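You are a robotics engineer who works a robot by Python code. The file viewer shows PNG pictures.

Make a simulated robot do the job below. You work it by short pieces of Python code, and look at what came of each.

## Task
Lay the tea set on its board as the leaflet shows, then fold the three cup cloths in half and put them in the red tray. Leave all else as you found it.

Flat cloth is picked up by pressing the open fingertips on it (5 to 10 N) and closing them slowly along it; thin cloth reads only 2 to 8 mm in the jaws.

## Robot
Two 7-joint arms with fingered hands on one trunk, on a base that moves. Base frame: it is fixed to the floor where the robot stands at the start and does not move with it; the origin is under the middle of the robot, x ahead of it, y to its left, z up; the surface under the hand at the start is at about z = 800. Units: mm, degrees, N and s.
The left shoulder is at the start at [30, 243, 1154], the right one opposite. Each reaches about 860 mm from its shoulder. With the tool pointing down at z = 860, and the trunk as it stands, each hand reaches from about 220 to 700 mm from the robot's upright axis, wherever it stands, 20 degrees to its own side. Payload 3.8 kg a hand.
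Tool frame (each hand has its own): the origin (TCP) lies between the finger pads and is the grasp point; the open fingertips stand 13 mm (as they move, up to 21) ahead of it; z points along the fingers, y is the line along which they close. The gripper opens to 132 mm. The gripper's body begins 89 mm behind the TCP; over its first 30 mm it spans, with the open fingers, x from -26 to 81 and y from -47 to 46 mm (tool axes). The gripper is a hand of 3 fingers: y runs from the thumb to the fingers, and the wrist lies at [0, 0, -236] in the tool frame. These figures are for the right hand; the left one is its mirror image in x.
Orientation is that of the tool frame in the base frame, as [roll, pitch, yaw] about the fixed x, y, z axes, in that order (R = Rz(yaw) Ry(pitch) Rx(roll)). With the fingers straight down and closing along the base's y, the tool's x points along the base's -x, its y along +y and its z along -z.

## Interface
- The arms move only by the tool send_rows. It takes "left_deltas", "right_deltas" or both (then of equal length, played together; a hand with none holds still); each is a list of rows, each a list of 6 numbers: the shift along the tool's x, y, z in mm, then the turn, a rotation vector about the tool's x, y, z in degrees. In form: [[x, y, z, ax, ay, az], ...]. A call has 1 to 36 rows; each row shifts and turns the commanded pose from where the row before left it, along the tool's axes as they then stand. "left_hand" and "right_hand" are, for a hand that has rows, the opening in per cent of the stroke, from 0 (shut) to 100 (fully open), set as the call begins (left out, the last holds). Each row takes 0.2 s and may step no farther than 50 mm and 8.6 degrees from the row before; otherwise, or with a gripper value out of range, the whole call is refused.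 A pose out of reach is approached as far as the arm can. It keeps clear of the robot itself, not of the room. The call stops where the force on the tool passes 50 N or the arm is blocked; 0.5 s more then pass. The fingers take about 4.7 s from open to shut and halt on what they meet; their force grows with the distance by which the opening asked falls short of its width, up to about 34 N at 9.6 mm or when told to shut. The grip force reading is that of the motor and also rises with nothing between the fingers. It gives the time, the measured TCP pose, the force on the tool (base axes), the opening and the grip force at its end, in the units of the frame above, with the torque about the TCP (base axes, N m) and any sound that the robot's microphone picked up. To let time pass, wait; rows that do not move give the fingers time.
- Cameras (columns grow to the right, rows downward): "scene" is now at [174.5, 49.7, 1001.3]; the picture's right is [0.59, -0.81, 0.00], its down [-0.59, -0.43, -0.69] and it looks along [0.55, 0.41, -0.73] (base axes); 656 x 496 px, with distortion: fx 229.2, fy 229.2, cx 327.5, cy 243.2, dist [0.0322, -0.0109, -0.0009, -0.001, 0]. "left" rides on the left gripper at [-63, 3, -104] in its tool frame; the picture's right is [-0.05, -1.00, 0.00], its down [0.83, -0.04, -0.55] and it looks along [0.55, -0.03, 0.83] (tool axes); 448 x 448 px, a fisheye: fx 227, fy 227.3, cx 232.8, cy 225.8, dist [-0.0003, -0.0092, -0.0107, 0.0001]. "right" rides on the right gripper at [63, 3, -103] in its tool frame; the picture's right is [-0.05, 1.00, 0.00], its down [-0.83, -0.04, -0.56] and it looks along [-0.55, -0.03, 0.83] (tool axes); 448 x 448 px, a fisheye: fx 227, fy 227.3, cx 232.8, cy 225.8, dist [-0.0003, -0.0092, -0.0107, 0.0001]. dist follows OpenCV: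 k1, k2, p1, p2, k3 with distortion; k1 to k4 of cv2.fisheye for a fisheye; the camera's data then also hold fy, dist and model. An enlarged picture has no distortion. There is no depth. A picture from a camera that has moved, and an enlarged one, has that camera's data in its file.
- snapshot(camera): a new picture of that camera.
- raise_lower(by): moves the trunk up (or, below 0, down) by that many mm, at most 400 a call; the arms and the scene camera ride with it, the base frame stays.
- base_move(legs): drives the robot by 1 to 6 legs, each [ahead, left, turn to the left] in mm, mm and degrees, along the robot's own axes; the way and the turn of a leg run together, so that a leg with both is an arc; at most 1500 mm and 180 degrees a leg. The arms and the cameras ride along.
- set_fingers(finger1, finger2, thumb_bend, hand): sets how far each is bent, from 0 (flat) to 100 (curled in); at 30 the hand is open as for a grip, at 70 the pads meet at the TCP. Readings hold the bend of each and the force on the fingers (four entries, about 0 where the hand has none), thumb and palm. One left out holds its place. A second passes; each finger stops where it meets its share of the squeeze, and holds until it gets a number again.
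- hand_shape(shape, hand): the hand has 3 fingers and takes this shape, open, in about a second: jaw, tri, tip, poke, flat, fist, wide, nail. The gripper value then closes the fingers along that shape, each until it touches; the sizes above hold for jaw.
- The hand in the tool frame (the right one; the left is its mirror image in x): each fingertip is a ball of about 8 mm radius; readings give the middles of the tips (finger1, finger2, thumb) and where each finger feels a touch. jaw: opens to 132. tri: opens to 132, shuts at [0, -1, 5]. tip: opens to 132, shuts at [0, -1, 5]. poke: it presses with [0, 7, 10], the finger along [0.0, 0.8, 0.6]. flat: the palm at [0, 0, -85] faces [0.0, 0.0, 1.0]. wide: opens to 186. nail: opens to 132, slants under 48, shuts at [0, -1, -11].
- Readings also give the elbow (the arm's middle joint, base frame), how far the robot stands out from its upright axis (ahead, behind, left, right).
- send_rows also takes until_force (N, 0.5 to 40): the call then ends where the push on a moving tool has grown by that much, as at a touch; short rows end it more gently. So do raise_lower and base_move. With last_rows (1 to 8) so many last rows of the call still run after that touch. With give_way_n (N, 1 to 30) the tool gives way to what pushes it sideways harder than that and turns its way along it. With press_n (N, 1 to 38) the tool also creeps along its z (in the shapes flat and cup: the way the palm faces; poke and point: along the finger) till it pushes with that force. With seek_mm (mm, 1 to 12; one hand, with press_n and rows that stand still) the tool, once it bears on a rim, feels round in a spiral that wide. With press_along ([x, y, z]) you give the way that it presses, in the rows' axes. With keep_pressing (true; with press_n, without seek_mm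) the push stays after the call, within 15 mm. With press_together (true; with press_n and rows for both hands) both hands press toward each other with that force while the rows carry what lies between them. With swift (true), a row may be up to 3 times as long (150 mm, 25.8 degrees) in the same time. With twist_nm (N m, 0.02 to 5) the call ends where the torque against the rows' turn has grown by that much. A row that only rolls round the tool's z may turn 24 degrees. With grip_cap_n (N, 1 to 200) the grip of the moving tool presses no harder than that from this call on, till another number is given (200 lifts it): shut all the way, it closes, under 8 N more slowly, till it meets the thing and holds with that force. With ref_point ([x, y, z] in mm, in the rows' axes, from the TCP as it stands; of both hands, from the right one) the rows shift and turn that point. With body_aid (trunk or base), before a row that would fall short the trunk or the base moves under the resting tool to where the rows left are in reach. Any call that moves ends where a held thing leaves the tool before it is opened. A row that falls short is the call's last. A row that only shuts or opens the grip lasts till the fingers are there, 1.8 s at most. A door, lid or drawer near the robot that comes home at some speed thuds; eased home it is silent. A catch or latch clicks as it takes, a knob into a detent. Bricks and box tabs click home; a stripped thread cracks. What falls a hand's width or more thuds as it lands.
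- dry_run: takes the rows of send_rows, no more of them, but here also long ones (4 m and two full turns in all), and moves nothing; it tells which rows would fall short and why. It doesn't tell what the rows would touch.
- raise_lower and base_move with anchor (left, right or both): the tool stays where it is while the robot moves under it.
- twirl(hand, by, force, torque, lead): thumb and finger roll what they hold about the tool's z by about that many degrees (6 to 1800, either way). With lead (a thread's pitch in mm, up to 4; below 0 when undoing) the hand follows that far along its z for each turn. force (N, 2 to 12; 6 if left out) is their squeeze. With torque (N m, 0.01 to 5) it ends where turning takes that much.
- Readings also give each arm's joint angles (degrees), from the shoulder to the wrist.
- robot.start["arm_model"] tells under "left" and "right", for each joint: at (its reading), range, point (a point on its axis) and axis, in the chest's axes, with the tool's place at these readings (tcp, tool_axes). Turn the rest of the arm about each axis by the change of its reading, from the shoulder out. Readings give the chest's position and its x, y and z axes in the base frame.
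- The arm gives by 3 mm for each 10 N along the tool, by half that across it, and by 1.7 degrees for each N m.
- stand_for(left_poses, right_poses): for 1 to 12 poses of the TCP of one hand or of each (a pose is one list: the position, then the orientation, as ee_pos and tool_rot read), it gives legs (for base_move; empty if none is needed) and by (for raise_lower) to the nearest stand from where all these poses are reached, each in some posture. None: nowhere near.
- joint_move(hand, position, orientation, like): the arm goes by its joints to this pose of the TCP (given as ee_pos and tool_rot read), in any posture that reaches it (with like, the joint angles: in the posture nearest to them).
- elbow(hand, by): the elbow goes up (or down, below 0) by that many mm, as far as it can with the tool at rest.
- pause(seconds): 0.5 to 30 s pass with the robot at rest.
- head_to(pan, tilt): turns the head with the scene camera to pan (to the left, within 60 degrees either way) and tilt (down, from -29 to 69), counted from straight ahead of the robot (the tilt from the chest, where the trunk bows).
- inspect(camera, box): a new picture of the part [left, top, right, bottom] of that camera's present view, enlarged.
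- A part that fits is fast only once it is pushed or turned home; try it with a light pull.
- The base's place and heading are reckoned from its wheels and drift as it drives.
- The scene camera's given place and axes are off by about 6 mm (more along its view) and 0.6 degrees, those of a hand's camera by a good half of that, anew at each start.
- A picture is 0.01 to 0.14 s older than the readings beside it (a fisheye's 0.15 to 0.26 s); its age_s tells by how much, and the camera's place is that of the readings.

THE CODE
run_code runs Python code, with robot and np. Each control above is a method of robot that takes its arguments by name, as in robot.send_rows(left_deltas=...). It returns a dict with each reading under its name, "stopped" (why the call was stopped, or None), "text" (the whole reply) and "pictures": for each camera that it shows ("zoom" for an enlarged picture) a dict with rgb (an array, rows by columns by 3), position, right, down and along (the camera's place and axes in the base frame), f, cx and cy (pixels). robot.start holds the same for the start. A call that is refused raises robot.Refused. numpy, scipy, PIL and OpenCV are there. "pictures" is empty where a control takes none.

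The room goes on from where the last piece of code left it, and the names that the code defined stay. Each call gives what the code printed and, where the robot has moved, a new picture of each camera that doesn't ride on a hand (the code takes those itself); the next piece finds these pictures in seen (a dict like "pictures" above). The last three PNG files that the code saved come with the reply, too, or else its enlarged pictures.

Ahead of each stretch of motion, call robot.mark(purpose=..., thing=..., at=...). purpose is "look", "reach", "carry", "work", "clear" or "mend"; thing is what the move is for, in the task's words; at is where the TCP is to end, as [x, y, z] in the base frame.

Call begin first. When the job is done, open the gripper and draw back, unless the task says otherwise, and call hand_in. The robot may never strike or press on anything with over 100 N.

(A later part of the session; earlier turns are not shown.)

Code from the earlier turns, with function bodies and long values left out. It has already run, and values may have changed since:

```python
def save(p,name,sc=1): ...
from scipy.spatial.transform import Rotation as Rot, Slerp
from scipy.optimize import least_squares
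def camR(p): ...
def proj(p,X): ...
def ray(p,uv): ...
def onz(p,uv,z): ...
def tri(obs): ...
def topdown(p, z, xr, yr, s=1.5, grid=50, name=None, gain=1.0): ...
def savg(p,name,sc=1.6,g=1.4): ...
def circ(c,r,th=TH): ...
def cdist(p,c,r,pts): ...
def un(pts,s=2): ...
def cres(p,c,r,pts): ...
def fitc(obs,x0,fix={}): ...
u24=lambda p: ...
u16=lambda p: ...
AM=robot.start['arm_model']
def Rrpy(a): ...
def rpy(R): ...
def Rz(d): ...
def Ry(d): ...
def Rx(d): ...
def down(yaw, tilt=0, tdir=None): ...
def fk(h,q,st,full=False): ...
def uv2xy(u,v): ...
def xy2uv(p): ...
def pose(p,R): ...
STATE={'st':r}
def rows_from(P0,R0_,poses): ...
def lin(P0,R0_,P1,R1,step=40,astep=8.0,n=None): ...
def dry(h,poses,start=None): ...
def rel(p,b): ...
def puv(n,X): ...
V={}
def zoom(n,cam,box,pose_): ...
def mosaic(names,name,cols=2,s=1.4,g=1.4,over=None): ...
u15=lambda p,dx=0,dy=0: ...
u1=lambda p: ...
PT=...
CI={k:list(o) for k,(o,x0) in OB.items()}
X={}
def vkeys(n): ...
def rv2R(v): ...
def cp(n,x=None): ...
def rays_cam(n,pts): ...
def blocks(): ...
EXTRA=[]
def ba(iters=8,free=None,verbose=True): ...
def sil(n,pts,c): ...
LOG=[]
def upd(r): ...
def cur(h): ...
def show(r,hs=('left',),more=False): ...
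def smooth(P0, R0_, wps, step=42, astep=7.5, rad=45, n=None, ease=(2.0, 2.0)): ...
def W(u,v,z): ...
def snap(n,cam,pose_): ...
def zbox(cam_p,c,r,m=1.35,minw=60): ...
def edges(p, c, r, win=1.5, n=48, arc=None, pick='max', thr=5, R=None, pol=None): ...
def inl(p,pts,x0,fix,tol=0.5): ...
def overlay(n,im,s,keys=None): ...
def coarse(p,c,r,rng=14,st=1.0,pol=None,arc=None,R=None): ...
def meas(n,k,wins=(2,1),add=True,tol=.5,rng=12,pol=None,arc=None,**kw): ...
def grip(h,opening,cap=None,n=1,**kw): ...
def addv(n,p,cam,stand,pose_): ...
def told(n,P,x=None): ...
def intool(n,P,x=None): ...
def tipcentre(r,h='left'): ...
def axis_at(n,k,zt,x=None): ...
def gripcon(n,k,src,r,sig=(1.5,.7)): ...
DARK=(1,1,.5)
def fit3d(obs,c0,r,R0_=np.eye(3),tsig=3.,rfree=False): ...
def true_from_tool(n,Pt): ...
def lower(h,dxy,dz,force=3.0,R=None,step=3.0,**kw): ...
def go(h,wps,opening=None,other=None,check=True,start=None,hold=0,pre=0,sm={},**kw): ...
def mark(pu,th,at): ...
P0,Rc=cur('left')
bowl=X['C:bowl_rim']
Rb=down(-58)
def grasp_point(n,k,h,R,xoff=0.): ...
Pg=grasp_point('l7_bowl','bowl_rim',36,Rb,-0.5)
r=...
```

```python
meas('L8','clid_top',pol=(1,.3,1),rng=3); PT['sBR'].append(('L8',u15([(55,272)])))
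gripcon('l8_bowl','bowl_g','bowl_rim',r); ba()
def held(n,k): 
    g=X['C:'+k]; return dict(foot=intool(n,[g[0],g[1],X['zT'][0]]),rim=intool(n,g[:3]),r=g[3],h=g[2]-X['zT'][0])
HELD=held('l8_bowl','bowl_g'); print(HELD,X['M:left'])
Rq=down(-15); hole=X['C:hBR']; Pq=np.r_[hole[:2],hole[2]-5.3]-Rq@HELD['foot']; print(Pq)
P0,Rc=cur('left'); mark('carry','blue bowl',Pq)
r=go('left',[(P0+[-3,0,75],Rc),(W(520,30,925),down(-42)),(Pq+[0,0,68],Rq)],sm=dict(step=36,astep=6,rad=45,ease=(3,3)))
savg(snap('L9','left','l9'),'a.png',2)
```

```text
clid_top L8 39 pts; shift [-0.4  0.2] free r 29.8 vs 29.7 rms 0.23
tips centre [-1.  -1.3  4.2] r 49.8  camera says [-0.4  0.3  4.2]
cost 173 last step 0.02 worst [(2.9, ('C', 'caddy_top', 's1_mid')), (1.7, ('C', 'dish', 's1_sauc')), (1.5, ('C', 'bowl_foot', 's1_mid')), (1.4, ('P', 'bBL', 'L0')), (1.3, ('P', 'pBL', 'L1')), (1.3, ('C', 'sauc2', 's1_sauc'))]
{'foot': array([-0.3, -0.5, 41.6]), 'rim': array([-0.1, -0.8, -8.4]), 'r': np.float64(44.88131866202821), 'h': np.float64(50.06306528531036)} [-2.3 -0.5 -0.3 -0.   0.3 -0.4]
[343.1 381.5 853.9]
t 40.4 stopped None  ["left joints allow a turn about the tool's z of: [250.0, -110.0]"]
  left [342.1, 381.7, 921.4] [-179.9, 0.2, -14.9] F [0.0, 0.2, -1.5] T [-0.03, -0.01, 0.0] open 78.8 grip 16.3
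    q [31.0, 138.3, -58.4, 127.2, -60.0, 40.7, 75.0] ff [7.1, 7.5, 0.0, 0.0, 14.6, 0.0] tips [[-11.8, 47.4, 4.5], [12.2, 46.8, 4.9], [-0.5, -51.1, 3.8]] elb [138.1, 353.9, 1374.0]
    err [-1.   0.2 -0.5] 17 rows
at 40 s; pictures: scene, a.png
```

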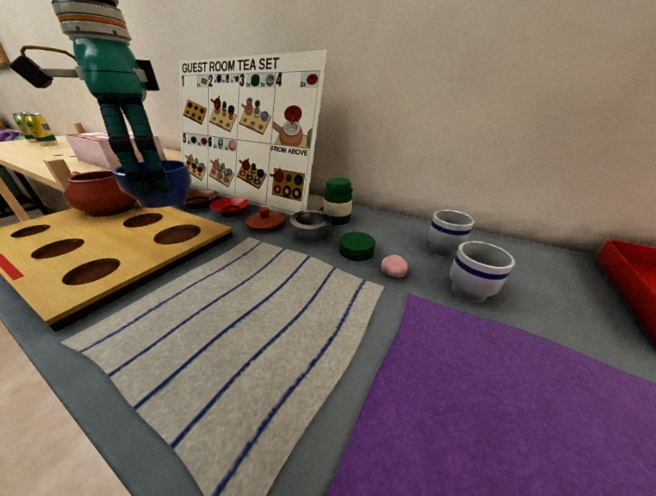

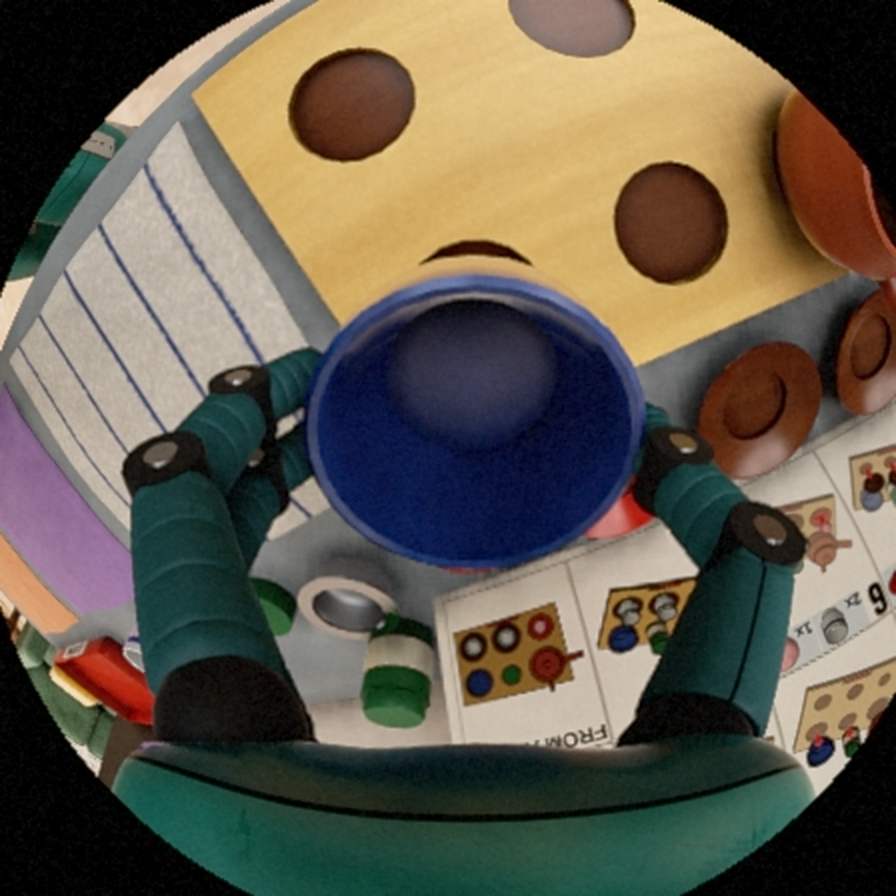

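```python
def look(pid,items,cam='left',full=True,pic='a.png',extra=[]):
    N=pid.upper(); names=[]
    if N not in V: snap(N,cam,pid)
    for k,kw in items.items():
        c=X['C:'+k]; n=pid+'_'+k; zoom(n,cam,zbox(cp(N),c[:3],c[3]+8,m=1.1),pid); kw=dict(kw); kw.setdefault('rng',7); meas(n,k,**kw); names.append(n)
    ba(free=None if full else (lambda k:k=='A:'+pid)); print('A',X['A:'+pid],'M',X['M:'+cam])
    if pic: mosaic(names+extra,pic,over=overlay,s=1.0,cols=3)
def inhand(pid,HELD,**kw):
    N=pid.upper(); c0=true_from_tool(N,HELD['rim']); n=pid+'_held'; zoom(n,V[N]['cam'],zbox(cp(N),c0,HELD['r']+6,m=1.05),pid); p=cp(n)
    ax=c0-true_from_tool(N,HELD['foot']); ax/=np.linalg.norm(ax); R0_=Rot.align_vectors([ax],[[0,0,1]])[0].as_matrix()
    pts=edges(p,c0,HELD['r'],win=kw.pop('win',1.5),R=R0_,**kw); c1,R1_,tl,e=fit3d([(p,pts)],c0,HELD['r'],R0_,tsig=1.5)
    f1=c1-R1_[:,2]*HELD['h']; f0=true_from_tool(N,HELD['foot']); print('in hand:',len(pts),'pts rim shift',(c1-c0).round(1),'tilt',tl,'err',e,'| foot rigid',f0,'fit',f1)
    return f0,f1
HD=dict(pol=DARK)
look('l9',{'hFR':HD,'hBM':HD,'hBR':dict(pol=DARK,arc=(135,195))})
f0,f1=inhand('l9',HELD,pick='out'); print(X['C:hBR'])
```

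```text
hFR l9_hFR 45 pts; shift [-3.8  4.1] free r 29.0 vs 28.8 rms 0.21
hBM l9_hBM 47 pts; shift [-3.8  5.4] free r 31.1 vs 30.8 rms 0.19
hBR l9_hBR 48 pts; shift [-3.5  4.7] free r 34.6 vs 34.8 rms 0.17
cost 182 last step 0.02 worst [(2.9, ('C', 'caddy_top', 's1_mid')), (1.7, ('C', 'dish', 's1_sauc')), (1.5, ('C', 'bowl_foot', 's1_mid')), (1.4, ('P', 'bBL', 'L0')), (1.3, ('P', 'pBL', 'L1')), (1.3, ('C', 'sauc2', 's1_sauc'))]
A [ 2.4 -2.9 -1.1 -0.2 -0.1 -0.1] M [-2.5 -0.3 -0.3 -0.   0.3 -0.4]
in hand: 48 pts rim shift [ 0.8 -0.   0.4] tilt [0.5 0.5] err 1.3 | foot rigid [344.5 378.7 878.9] fit [344.8 379.2 879.3]
[342.4 382.5 817.6  34.8]
at 40 s; pictures: a.png
```

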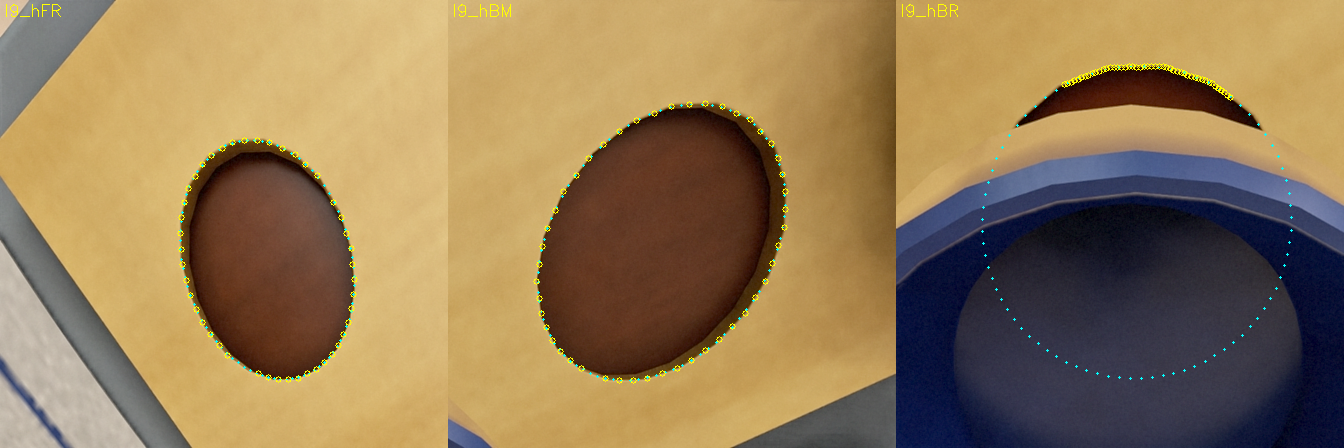

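```python
def setdown(foot,target,R=None,gap=11,force=3.5,over=4,h='left'):
    P0,Rc=cur(h); R=Rc if R is None else R; Pt=P0+np.array(target[:3])-foot
    r=go(h,[(np.r_[Pt[:2],(P0[2]+Pt[2]+gap)/2],R),(Pt+[0,0,gap],R)],sm=dict(step=22,ease=(1.5,3)))
    if r is None or r['stopped']: return r
    P1=cur(h)[0]; r=lower(h,(Pt-P1)[:2],P1[2]-Pt[2]+over,force=force,step=2.7); print('expected TCP',Pt.round(1),'left over',(cur(h)[0]-Pt).round(1)); return r
hole=X['C:hBR']; r=setdown((f0+f1)/2,[hole[0],hole[1],X['zB'][0]-5.3])
savg(zoom('s10','scene',[120,165,240,260],'s5'),'a.png',1.6)
```

```text
t 41.8 stopped None  ["left joints allow a turn about the tool's z of: [260.0, -130.0]"]
  left [340.6, 384.4, 865.6] [179.9, -0.2, -15.0] F [0.2, -0.4, -1.5] T [0.05, 0.04, 0.01] open 78.8 grip 16.2
    q [23.6, 130.6, -57.6, 125.8, -69.9, 33.9, 82.0] ff [7.1, 7.4, 0.0, 0.0, 14.5, 0.1] tips [[-11.8, 47.4, 4.5], [12.2, 46.8, 4.9], [-0.5, -51.1, 3.8]] elb [162.1, 379.0, 1343.2]
    err [ 0.7 -0.8 -0. ] 5 rows
t 43.3 stopped stopped in row 5 (left hand): the force on the tool changed by as much as was asked; the commanded pose now lies on the row's line, as far along as the tool got  ["left joints allow a turn about the tool's z of: [260.0, -140.0]", "stopped in row 5 (left hand): the force on the tool changed by as much as was asked; the commanded pose now lies on the row's line, as far along as the tool got"]
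  left [339.8, 385.7, 859.9] [-179.9, -0.2, -14.9] F [-0.2, 0.1, 0.1] T [0.02, -0.04, 0.0] open 78.5 grip 15.8
    q [22.7, 129.8, -57.3, 125.5, -71.2, 33.3, 83.1] ff [7.3, 7.8, 0.0, 0.1, 14.9, 0.0] tips [[-11.8, 47.4, 4.5], [12.2, 46.8, 4.9], [-0.5, -51.1, 3.8]] elb [165.1, 382.0, 1339.1]
    went [-0.8  1.3 -5.7]
expected TCP [339.9 385.2 854.6] left over [-0.1  0.5  5.3]
at 43 s; pictures: scene, a.png
```

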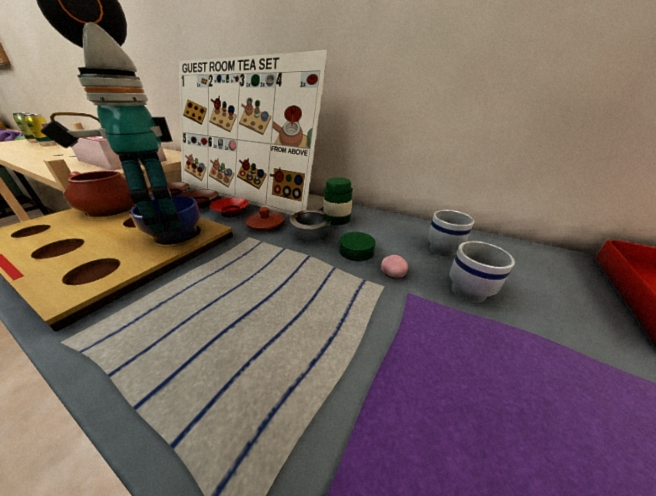

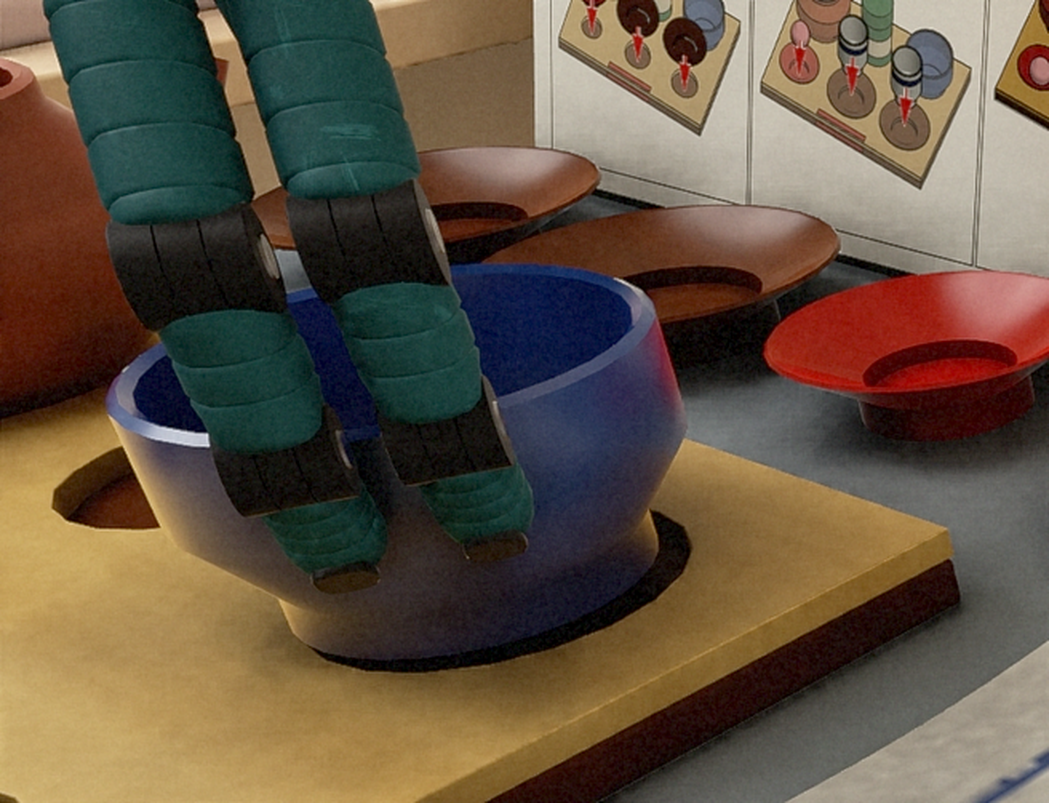

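```python
print('scene foot',fitc([(cp('s10'),un([(296,636),(330,655),(400,660),(480,652),(560,628),(630,590),(657,555)],1.6))],[342,382,817.5,33.1],fix={'z':X['zB'][0],'r':X['C:bowl_foot'][3]}),X['C:hBR'],X['C:bowl_foot'])
print('scene hole',fitc([(cp('s10'),un([(400,673),(480,664),(560,645),(660,597),(692,548),(680,524)],1.6))],[342,382,817.5,33.1],fix={'z':X['zB'][0],'r':X['C:hBR'][3]}))
X['A:l10']=X['A:l9'].copy()
look('l10',{'hFR':HD,'hBM':HD},extra=['L10'])
f0,f1=inhand('l10',HELD,pick='out'); print(X['C:hBR'])
print(X['A:l9'],[ (l['left_ee_pos'],l['chest position']) for l in LOG[-3:]])
```

```text
scene foot (array([339.9, 387.4, 817.6,  33.2]), 0.21) [342.4 382.5 817.6  34.8] [664.4 160.  799.   33.2]
scene hole (array([342.9, 381.9, 817.6,  34.8]), 0.23)
hFR l10_hFR 43 pts; shift [ 2.7 -3.3] free r 28.8 vs 28.8 rms 0.2
hBM l10_hBM 46 pts; shift [ 4.  -4.2] free r 30.8 vs 30.9 rms 0.16
cost 185 last step 0.02 worst [(2.9, ('C', 'caddy_top', 's1_mid')), (1.7, ('C', 'dish', 's1_sauc')), (1.5, ('C', 'bowl_foot', 's1_mid')), (1.4, ('P', 'bBL', 'L0')), (1.3, ('P', 'pBL', 'L1')), (1.3, ('C', 'sauc2', 's1_sauc'))]
A [-0.4  0.3 -0.9 -0.   0.   0.2] M [-2.5 -0.4 -0.2 -0.   0.3 -0.4]
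in hand: 48 pts rim shift [ 0.8 -0.2  0.5] tilt [0.3 1. ] err 1.68 | foot rigid [339.4 386.8 817.4] fit [339.3 386.9 817.9]
[342.5 382.4 817.7  34.8]
[ 2.5 -2.9 -0.9 -0.2 -0.1 -0.2] [([342.1, 381.7, 921.4], [115.8, -125.0, 1158.6]), ([340.6, 384.4, 865.6], [115.7, -125.1, 1158.6]), ([339.8, 385.7, 859.9], [115.7, -125.2, 1158.6])]
at 43 s; pictures: a.png
```

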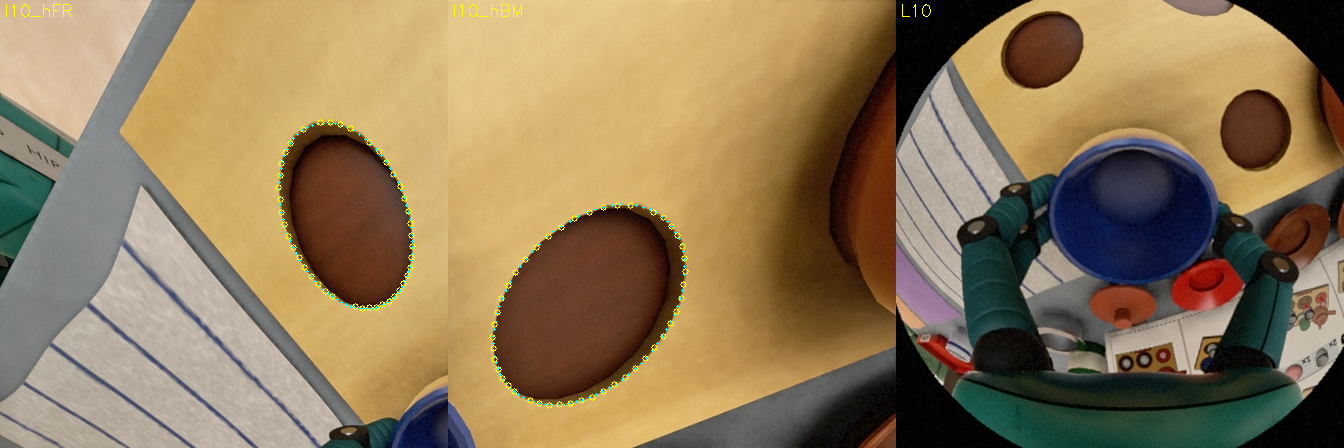

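```python
P0,Rc=cur('left'); d=np.array([3.0,-4.9,0]); mark('carry','blue bowl',P0+d+[0,0,-5.3])
ps=[(P0+d*.4+[0,0,1.5],Rc),(P0+d+[0,0,1.5],Rc),(P0+d+[0,0,0],Rc)]+[(P0+d+[0,0,-z],Rc) for z in (2.5,5,7.5,10)]
r=upd(robot.send_rows(left_deltas=rows_from(P0,Rc,ps),until_force=4)); show(r); print(cur('left')[0]-P0)
savg(zoom('s11','scene',[120,165,240,260],'s5'),'a.png',1.6)
```

```text
t 45.4 stopped stopped in row 7 (left hand): the force on the tool changed by as much as was asked; the commanded pose now lies on the row's line, as far along as the tool got  ["left joints allow a turn about the tool's z of: [260.0, -140.0]", "stopped in row 7 (left hand): the force on the tool changed by as much as was asked; the commanded pose now lies on the row's line, as far along as the tool got"]
  left [343.1, 380.5, 853.0] [-179.9, -0.2, -15.0] F [-0.2, -0.2, -0.1] T [-0.01, -0.02, 0.0] open 78.5 grip 15.8
    q [21.4, 128.3, -55.6, 125.6, -73.9, 33.4, 86.2] ff [7.3, 8.0, 0.1, 0.0, 14.7, 0.0] tips [[-11.8, 47.4, 4.5], [12.2, 46.8, 4.9], [-0.5, -51.1, 3.8]] elb [169.0, 386.0, 1333.0]
[ 3.3 -5.2 -6.9]
at 45 s; pictures: scene, a.png
```

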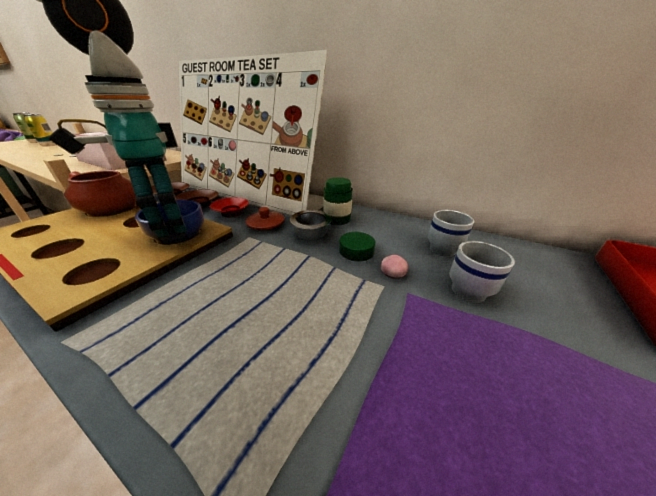

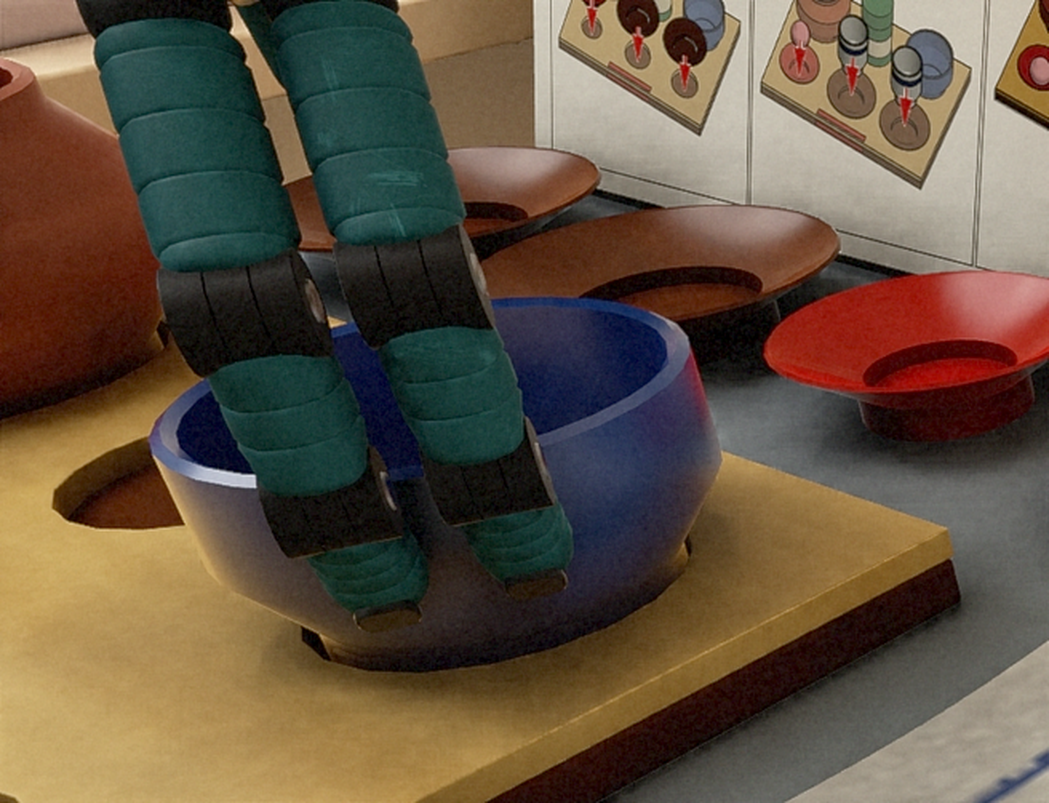

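```python
t=tri([(cp('S1'),[(398.5,164.5)]),(cp('S4'),[(145,39)]),(cp('s8_hand'),un([(297,146)],1.8))]); puv('leaflet TR',t[0]); print(t[1]); LTR=t[0]
t=tri([(cp('s1_mid'),u16([(342,358)])),(cp('L9'),un([(435,596)])),(cp('L1'),un([(515,118)]))]); puv('leaflet BR',t[0]); print(t[1]); LBR=t[0]
puv('base plate back corner',onz(cp('l7_caddy'),un([(262,803-582)],1.3),801))
CI['caddy_top']=[o for o in CI['caddy_top'] if o[0]!='s1_mid']; meas('l7_caddy','caddy_top',rng=3,wins=(1,.7)); ba()
for k in ['caddy_top','caddy_bot','clid_top','strainer','plid']: puv(k,X['C:'+k][:3]); print(X['C:'+k])
cad=X['C:caddy_bot']; P0,Rc=cur('left')
Rcad=down(42)
wp=[(P0+[0,0,70],Rc),(W(560,110,965),down(20)),(np.r_[cad[:2],950],Rcad)]
go('left',wp+[(np.r_[cad[:2],858],Rcad)],check='only')
```

```text
leaflet TR [ 654.  337. 1090.] uv [723. 136.]
[0.6 0.3 0.7]
leaflet BR [560. 306. 802.] uv [625. 134.]
[2.4 2.8 1.3]
base plate back corner [688. 345. 801.] uv [758. 134.]
caddy_top l7_caddy 31 pts; shift [-1.6 -0.2] free r 24.0 vs 23.9 rms 0.25
cost 181 last step 0.02 worst [(1.7, ('C', 'dish', 's1_sauc')), (1.4, ('P', 'bBL', 'L0')), (1.3, ('P', 'pBL', 'L1')), (1.3, ('C', 'bowl_foot', 's1_mid')), (1.3, ('C', 'sauc2', 's1_sauc')), (1.2, ('C', 'clid_bot', 's4_mid'))]
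caddy_top [615. 262. 883.] uv [664.  76.]
[615.  262.4 882.9  23.7]
caddy_bot [614. 262. 799.] uv [664.  75.]
[614.5 261.8 799.1  28.1]
clid_top [551. 154. 820.] uv [572. -10.]
[550.8 153.5 820.   29.7]
strainer [531. 250. 833.] uv [580.  88.]
[530.9 249.9 832.7  38.7]
plid [491. 348. 807.] uv [570. 193.]
[490.8 348.  806.8  39.4]
14 rows every row is in reach
left fingertips at the last pose, as now bent (base frame): [[637.0, 219.0, 852.0], [655.0, 235.0, 852.0], [580.0, 300.0, 853.0]]
at 45 s; pictures: scene
```

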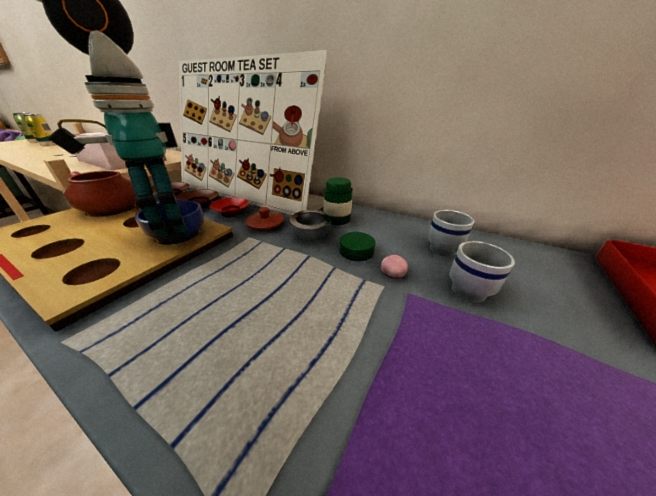

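```python
Rcad=down(50); mark('clear','blue bowl',P0)
r=grip('left',98)
mark('reach','green tea caddy',[cad[0],cad[1],856])
r=go('left',[(P0+[0,0,70],Rc),(W(560,110,965),down(22)),(np.r_[cad[:2],948],Rcad)],sm=dict(rad=45,ease=(2.5,3)))
savg(snap('L11','left','l11'),'a.png',2)
```

```text
t 46.8 stopped None  ["left joints allow a turn about the tool's z of: [260.0, -140.0]"]
  left [343.3, 380.6, 853.0] [180.0, -0.2, -15.0] F [0.1, 0.1, 0.0] T [-0.02, 0.02, 0.0] open 97.2 grip 0.1
    q [21.4, 128.3, -55.7, 125.5, -73.7, 33.4, 86.0] ff [0.0, 0.0, 0.0, 0.1, 0.0, 0.0] tips [[-12.3, 57.0, 5.2], [12.2, 56.9, 5.8], [0.0, -58.4, 3.8]] elb [168.0, 386.0, 1332.9]
t 50.0 stopped None  ["left joints allow a turn about the tool's z of: [330.0, -10.0]"]
  left [614.1, 261.6, 946.9] [-179.7, -0.1, 50.1] F [-0.2, 0.6, 0.4] T [-0.11, -0.03, 0.0] open 97.2 grip 0.1
    q [-49.5, 146.9, 41.1, 79.4, -49.3, 62.6, 153.8] ff [0.0, 0.1, 0.0, 0.0, 0.0, 0.0] tips [[-12.3, 57.0, 5.2], [12.2, 56.9, 5.8], [0.0, -58.4, 3.8]] elb [345.0, 304.1, 1304.0]
    err [-0.4 -0.2 -1.1] 13 rows
at 50 s; pictures: scene, a.png
```

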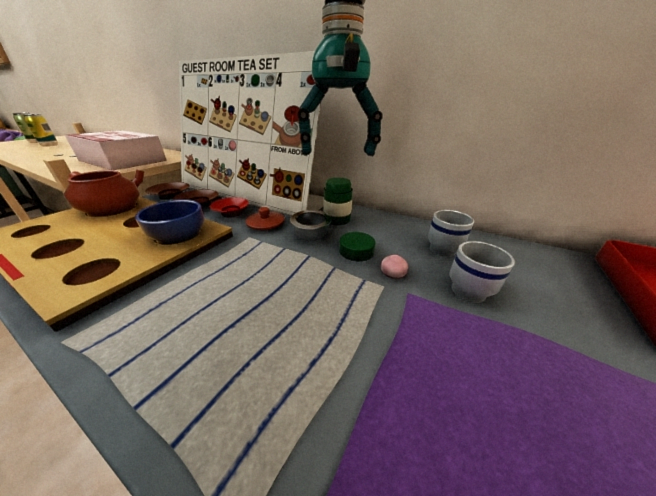

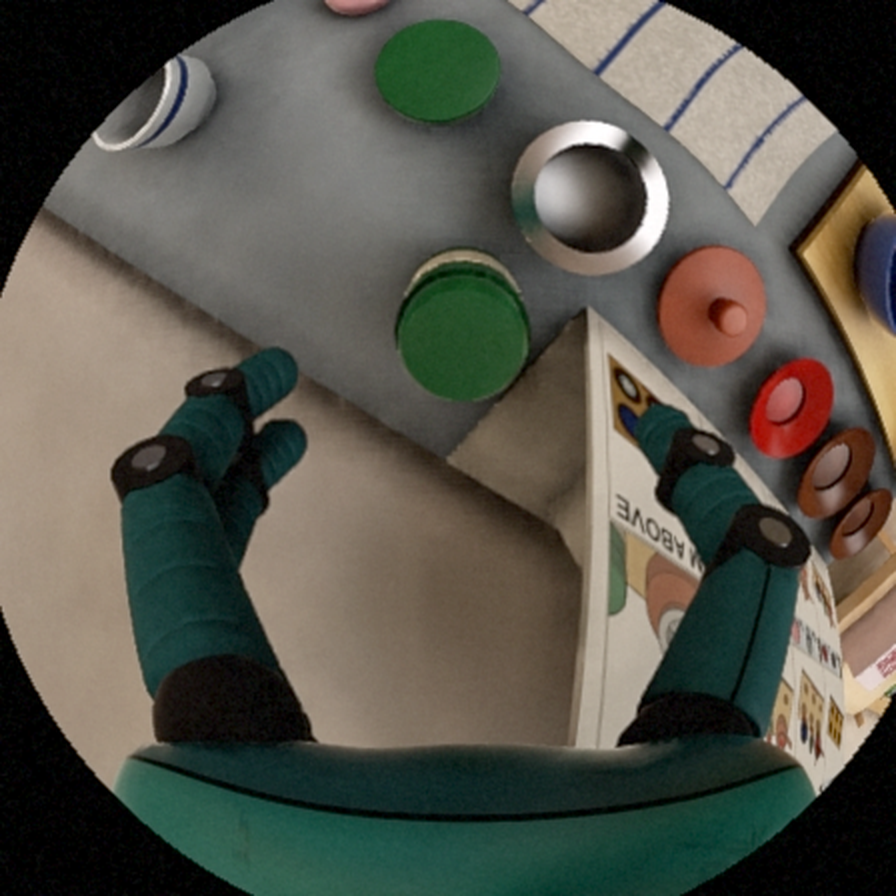

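```python
PT['sBL'].append(('L11',un([(757,228)])))
look('l11',{'caddy_top':dict(rng=5,wins=(1.2,.8),pick='in'),'strainer':dict(pol=(-1,-1,-1)),'plid':dict(pol=(-1,.3,.5)),'clid_top':dict(pol=(1,.3,1)),'dish':dict(pol=(-1,1,1))})
for k in ['caddy_top','caddy_bot','clid_top','strainer','plid']: print(k,X['C:'+k])
```

```text
caddy_top l11_caddy_top 42 pts; shift [ 1.6 -1.7] free r 23.7 vs 23.7 rms 0.17
strainer l11_strainer 42 pts; shift [ 0.8 -1.2] free r 38.7 vs 38.7 rms 0.14
plid l11_plid 44 pts; shift [-0.1  0.7] free r 39.4 vs 39.4 rms 0.2
clid_top l11_clid_top 48 pts; shift [ 0.6 -1.4] free r 29.8 vs 29.7 rms 0.13
dish l11_dish 34 pts; shift [-0.8  2.1] free r 40.4 vs 40.1 rms 0.24
cost 195 last step 0.04 worst [(2.4, ('C', 'plid', 's1_sauc')), (2.0, ('C', 'dish', 's1_sauc')), (1.4, ('P', 'bBL', 'L0')), (1.4, ('P', 'pBL', 'L1')), (1.3, ('C', 'bowl_foot', 's1_mid')), (1.3, ('C', 'sauc2', 's1_sauc'))]
A [-1.3  1.7 -0.5 -0.1 -0.1  0.1] M [-2.1 -0.2 -0.1 -0.   0.2 -0.4]
caddy_top [615.6 262.1 882.8  23.6]
caddy_bot [614.8 261.6 799.1  28.3]
clid_top [551.  153.3 820.   29.7]
strainer [531.1 249.7 832.7  38.6]
plid [491.  347.9 808.3  39.1]
at 50 s; pictures: a.png
```

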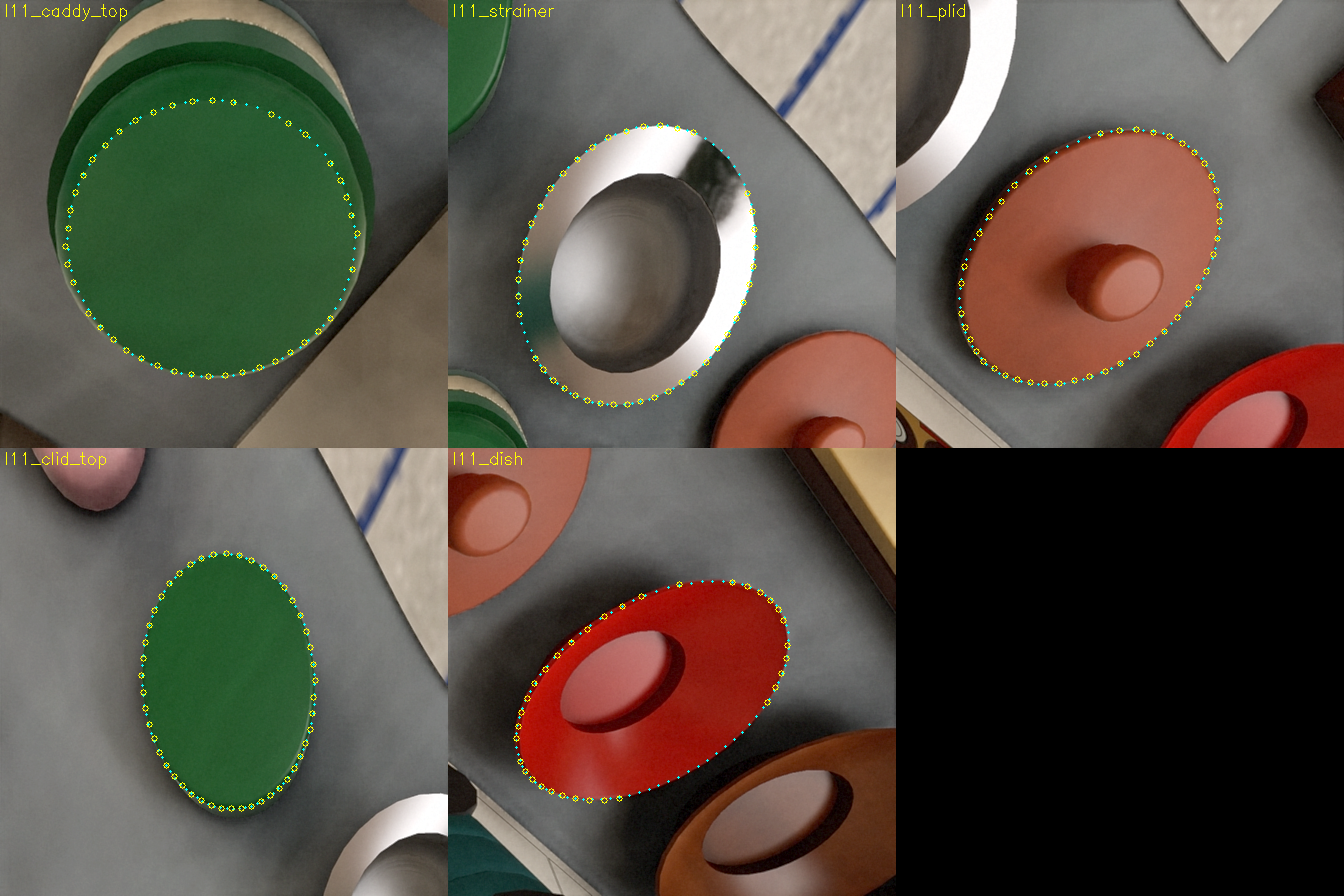

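```python
Pg=grasp_point('L11','caddy_top',52,Rcad,-0.3); Pg[:2]+=X['A:l11'][:2]*.5; print(Pg)
r=go('left',[(Pg,Rcad)],opening=72,sm=dict(step=20,ease=(2.5,3)))
if r and not r['stopped']:
    r=grip('left',0,cap=12)
    X['C:caddy_g']=X['C:caddy_top'].copy()
    look('l12',{'strainer':dict(pol=(-1,-1,-1)),'caddy_g':dict(rng=5,wins=(1.2,.8),pick='in')},extra=['L12'],full=False)
```

```text
[616.7 261.3 856.9]
NOT MOVED: left hand would fall short: row 7 (row 7: joint 1, 2 at its end (1 is at the shoulder); short by 10.0 mm and 0.0 degrees; another posture of the arm reaches the last pose; with body_aid the robot looks for a place from which the rows are in reach)
left fingertips at the last pose, as now bent (base frame): [[653.0, 215.0, 852.0], [668.0, 234.0, 852.0], [573.0, 298.0, 853.0]]
at 50 s; pictures: scene
```

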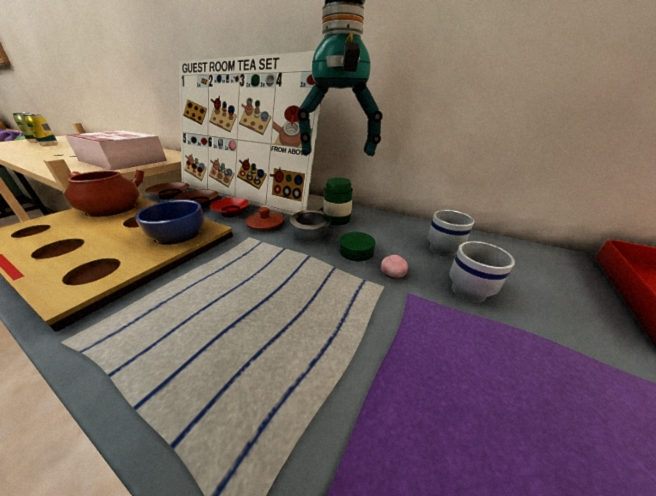

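```python
for tl in (4,7,10):
    R_=down(50,tl,50); Pg=grasp_point('L11','caddy_top',53,R_,-0.3); Pg[:2]+=X['A:l11'][:2]*.5
    print(tl); go('left',[(Pg-R_[:,2]*40,R_),(Pg+[0,0,-8],R_)],check='only',sm=dict(step=20,ease=(2.5,3)))
def ik(h,P,R,q0,st=None,w=None):
    st=st or STATE['st']; lo,hi=np.array(AM[h]['range']).T
    def f(q):
        p,o=fk(h,q,st); return np.r_[p-P,np.degrees(Rot.from_matrix(R.T@o).as_rotvec())*3,(q-q0)*0.003]
    s=least_squares(f,np.clip(q0,lo+.1,hi-.1),bounds=(lo,hi)); return s.x,np.linalg.norm(s.fun[:6])
for k,yaw in [('hBM',75),('hBR',-15),('hBL',0),('hFM',0),('hFR',0),('hFL',0)]:
    P=np.r_[X['C:'+k][:2],870]; out=[]
    for q0 in ([30,100,-50,110,-60,50,60],[90,80,-120,110,-30,50,0],[0,120,0,110,-90,50,90],[60,130,-90,110,-40,50,40]):
        q,e=ik('left',P,down(yaw),np.array(q0,float)); out.append((q.round(0),round(e,1),fk('left',q,STATE['st'],True)[2][3].round(0)))
    print(k); [print('  ',*o) for o in out]
```

```text
4
NOT MOVED: left hand would fall short: row 7 (row 7: joint 1, 2 at its end (1 is at the shoulder); short by 6.0 mm and 0.0 degrees; another posture of the arm reaches the last pose; with body_aid the robot looks for a place from which the rows are in reach)
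left fingertips at the last pose, as now bent (base frame): [[653.0, 215.0, 844.0], [668.0, 234.0, 846.0], [573.0, 298.0, 846.0]]
7
8 rows every row is in reach
left fingertips at the last pose, as now bent (base frame): [[653.0, 215.0, 844.0], [668.0, 234.0, 847.0], [573.0, 298.0, 846.0]]
10
8 rows every row is in reach
left fingertips at the last pose, as now bent (base frame): [[653.0, 215.0, 843.0], [668.0, 233.0, 847.0], [572.0, 298.0, 846.0]]
hBM
   [  9. 133. -60. 109. -34.  30. 129.] 0.0 [ 184.  370. 1351.]
   [ 64. 129. -96. 110. -67.  46. 150.] 0.0 [ 104.  400. 1304.]
   [  7. 134. -59. 109. -32.  30. 128.] 0.0 [ 187.  368. 1353.]
   [ 28. 130. -71. 110. -49.  35. 140.] 0.0 [ 152.  383. 1338.]
hBR
   [ 26. 131. -58. 126. -70.  36.  83.] 0.0 [ 159.  379. 1343.]
   [  84.  127. -104.  127.  -86.   54.   88.] 0.0 [  99.  410. 1278.]
   [ 12. 134. -49. 125. -63.  30.  78.] 0.0 [ 183.  364. 1359.]
   [ 55. 127. -81. 127. -80.  46.  87.] 0.0 [ 125.  399. 1311.]
hBL
   [ 31. 124. -82.  87. -32.  43.  38.] 0.0 [ 153.  403. 1306.]
   [  71.  125. -110.   87.  -52.   50.   48.] 0.0 [ 113.  411. 1283.]
   [ 16. 125. -72.  87. -24.  42.  33.] 0.0 [ 169.  399. 1311.]
   [ 53. 124. -98.  87. -43.  47.  44.] 0.0 [ 131.  408. 1295.]
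hFM
   [ 36. 141. -95. 124. -47.  23.  51.] 0.0 [ 107.  353. 1372.]
   [ 43. 141. -99. 124. -55.  26.  57.] 0.0 [  89.  355. 1366.]
   [ 37. 141. -96. 124. -48.  23.  52.] 0.0 [ 105.  353. 1371.]
   [ 41. 141. -98. 124. -53.  25.  56.] 0.0 [  95.  354. 1368.]
hFR
   [  4. 147. -65. 143. -55.   4.  76.] 0.0 [ 198.  316. 1402.]
   [  80.  146. -112.  143.  -96.   49.  101.] 0.0 [   9.  363. 1306.]
   [ 11. 145. -69. 143. -74.   8.  94.] 0.0 [ 178.  324. 1400.]
   [ 56. 142. -98. 143. -92.  34. 103.] 0.0 [  61.  357. 1352.]
hFL
   [  48.  134. -110.   99.  -31.   35.   26.] 0.0 [  95.  380. 1335.]
   [  57.  136. -114.   99.  -39.   38.   32.] 0.0 [  76.  380. 1328.]
   [  47.  134. -109.   99.  -30.   35.   25.] 0.0 [  97.  380. 1335.]
   [  57.  136. -114.   99.  -39.   38.   32.] 0.0 [  76.  380. 1328.]
at 50 s; pictures: scene
```

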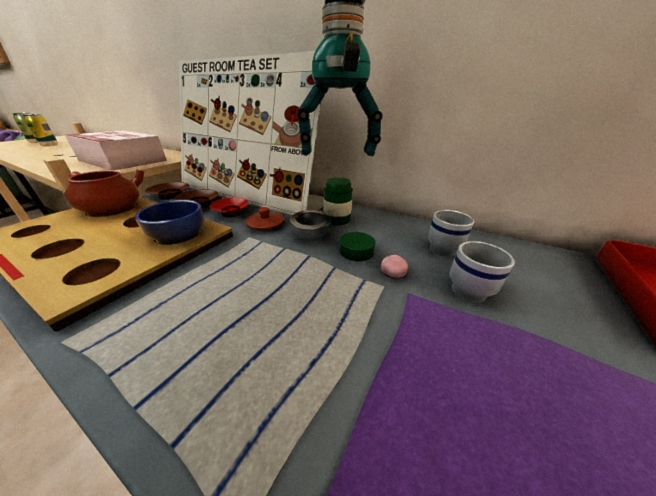

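```python
Rcad=down(50,7,50); Pg=grasp_point('L11','caddy_top',53,Rcad,-0.3); Pg[:2]+=X['A:l11'][:2]*.5; print(Pg)
r=go('left',[(Pg-Rcad[:,2]*40,Rcad),(Pg,Rcad)],opening=72,sm=dict(step=20,ease=(2.5,3)))
if r and not r['stopped']:
    r=grip('left',0,cap=12)
    X['C:caddy_g']=X['C:caddy_top'].copy(); EXTRA.append((['C:caddy_g','C:caddy_top'],lambda x:(x['C:caddy_g'][2:]-x['C:caddy_top'][2:])/.15,('E','same')))
    look('l12',{'strainer':dict(pol=(-1,-1,-1)),'caddy_g':dict(rng=5,wins=(1.2,.8),pick='in')},extra=['L12'],full=False)
```

```text
[616.3 260.8 857.9]
t 52.0 stopped None  ["left joints allow a turn about the tool's z of: [340.0, 0.0]"]
  left [616.9, 260.7, 858.2] [179.9, -6.6, 50.0] F [-0.1, 0.0, 0.3] T [-0.01, 0.0, 0.01] open 71.6 grip 0.0
    q [-65.3, 147.0, 52.2, 83.6, -69.1, 52.4, 167.8] ff [0.0, 0.0, 0.0, 0.1, 0.0, 0.0] tips [[-12.7, 43.6, 3.9], [11.6, 42.6, 4.8], [0.4, -45.0, 5.6]] elb [358.9, 313.9, 1255.0]
    err [ 0.6 -0.1  0.3] 8 rows
t 53.7 stopped None  ["left joints allow a turn about the tool's z of: [340.0, 0.0]"]
  left [616.9, 260.8, 858.2] [179.9, -6.6, 50.0] F [-0.2, 0.2, 0.1] T [-0.02, -0.01, 0.0] open 50.8 grip 12.2
    q [-65.3, 147.0, 52.2, 83.6, -69.1, 52.4, 167.8] ff [5.3, 5.4, 0.0, 0.0, 10.7, 0.1] tips [[-12.6, 33.2, 4.9], [12.6, 33.0, 4.3], [0.1, -33.6, 3.7]] elb [358.9, 313.9, 1255.0]
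strainer l12_strainer 39 pts; shift [0.7 0.3] free r 38.9 vs 38.6 rms 0.21
caddy_g l12_caddy_g 40 pts; shift [ 2.9 -0.9] free r 24.0 vs 23.6 rms 0.17
cost 19 last step 0.0 worst [(1.2, ('prior', 'A:l12')), (0.4, ('C', 'strainer', 'l12_strainer')), (0.3, ('C', 'caddy_g', 'l12_caddy_g'))]
A [-2.1  1.5 -1.2 -0.2 -0.4  0.5] M [-2.1 -0.2 -0.1 -0.   0.2 -0.4]
at 54 s; pictures: scene, a.png
```

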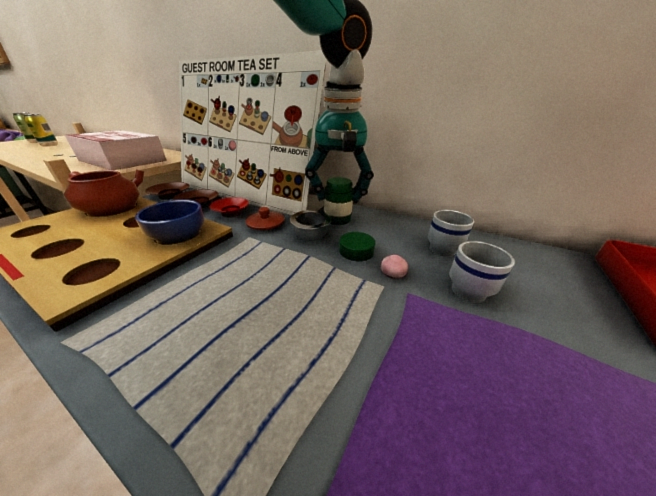

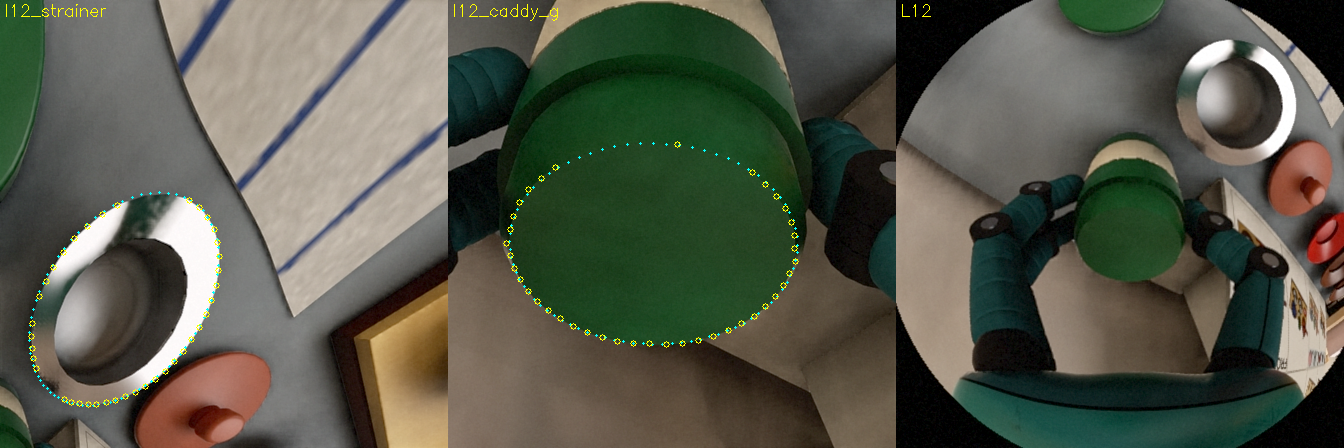

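```python
EXTRA.pop(); PT['sBL'].append(('l12_strainer',u1([(295,317)]))); gripcon('l12_caddy_g','caddy_g','caddy_top',r,sig=(1.0,.7)); ba()
HELD=held('L12','caddy_g'); print(HELD,X['M:left'])
P0,Rc=cur('left'); Rq=Rz(20)@Rc; hole=X['C:hBM']; zfl=X['zB'][0]-6.0
Pq=np.r_[hole[:2],zfl]-Rq@HELD['foot']; print(Pq); mark('carry','green tea caddy',Pq)
r=go('left',[(P0+np.r_[uv2xy(-12,-3),75],Rc),(W(545,130,958),Rz(5)@Rc),(np.r_[Pq[:2],960],Rq),(Pq+[0,0,13],Rq)],sm=dict(step=34,astep=6,rad=40,ease=(3,5)))
savg(snap('L13','left','l13'),'a.png',2); savg(zoom('s13','scene',[90,165,200,250],'s5'),'b.png',1.6)
```

```text
tips centre [-0.3  0.9  4.2] r 34.5  camera says [-0.3  0.7  4.2]
cost 198 last step 0.01 worst [(2.5, ('C', 'plid', 's1_sauc')), (2.0, ('C', 'dish', 's1_sauc')), (1.4, ('P', 'bBL', 'L0')), (1.4, ('P', 'pBL', 'L1')), (1.3, ('C', 'bowl_foot', 's1_mid')), (1.3, ('C', 'sauc2', 's1_sauc'))]
{'foot': array([-6.3,  0.7, 57.9]), 'rim': array([  3.3,   1. , -25.2]), 'r': np.float64(23.65196663131115), 'h': np.float64(83.7033190040064)} [-2.  -0.3 -0.1 -0.   0.2 -0.5]
[311.5 482.8 870.2]
t 58.0 stopped None  ["left joints allow a turn about the tool's z of: [320.0, -90.0]"]
  left [311.1, 483.1, 881.9] [179.6, -6.8, 70.1] F [-0.3, 0.2, -1.1] T [-0.04, -0.05, 0.0] open 50.4 grip 12.2
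    q [24.5, 135.0, -69.8, 116.7, -58.7, 27.1, 145.2] ff [5.1, 5.5, 0.0, 0.0, 10.5, 0.0] tips [[-12.6, 33.2, 4.9], [12.5, 31.9, 4.8], [0.1, -33.6, 3.7]] elb [150.7, 367.0, 1360.0]
    err [-0.4  0.3 -1.3] 20 rows
at 58 s; pictures: scene, a.png, b.png
```

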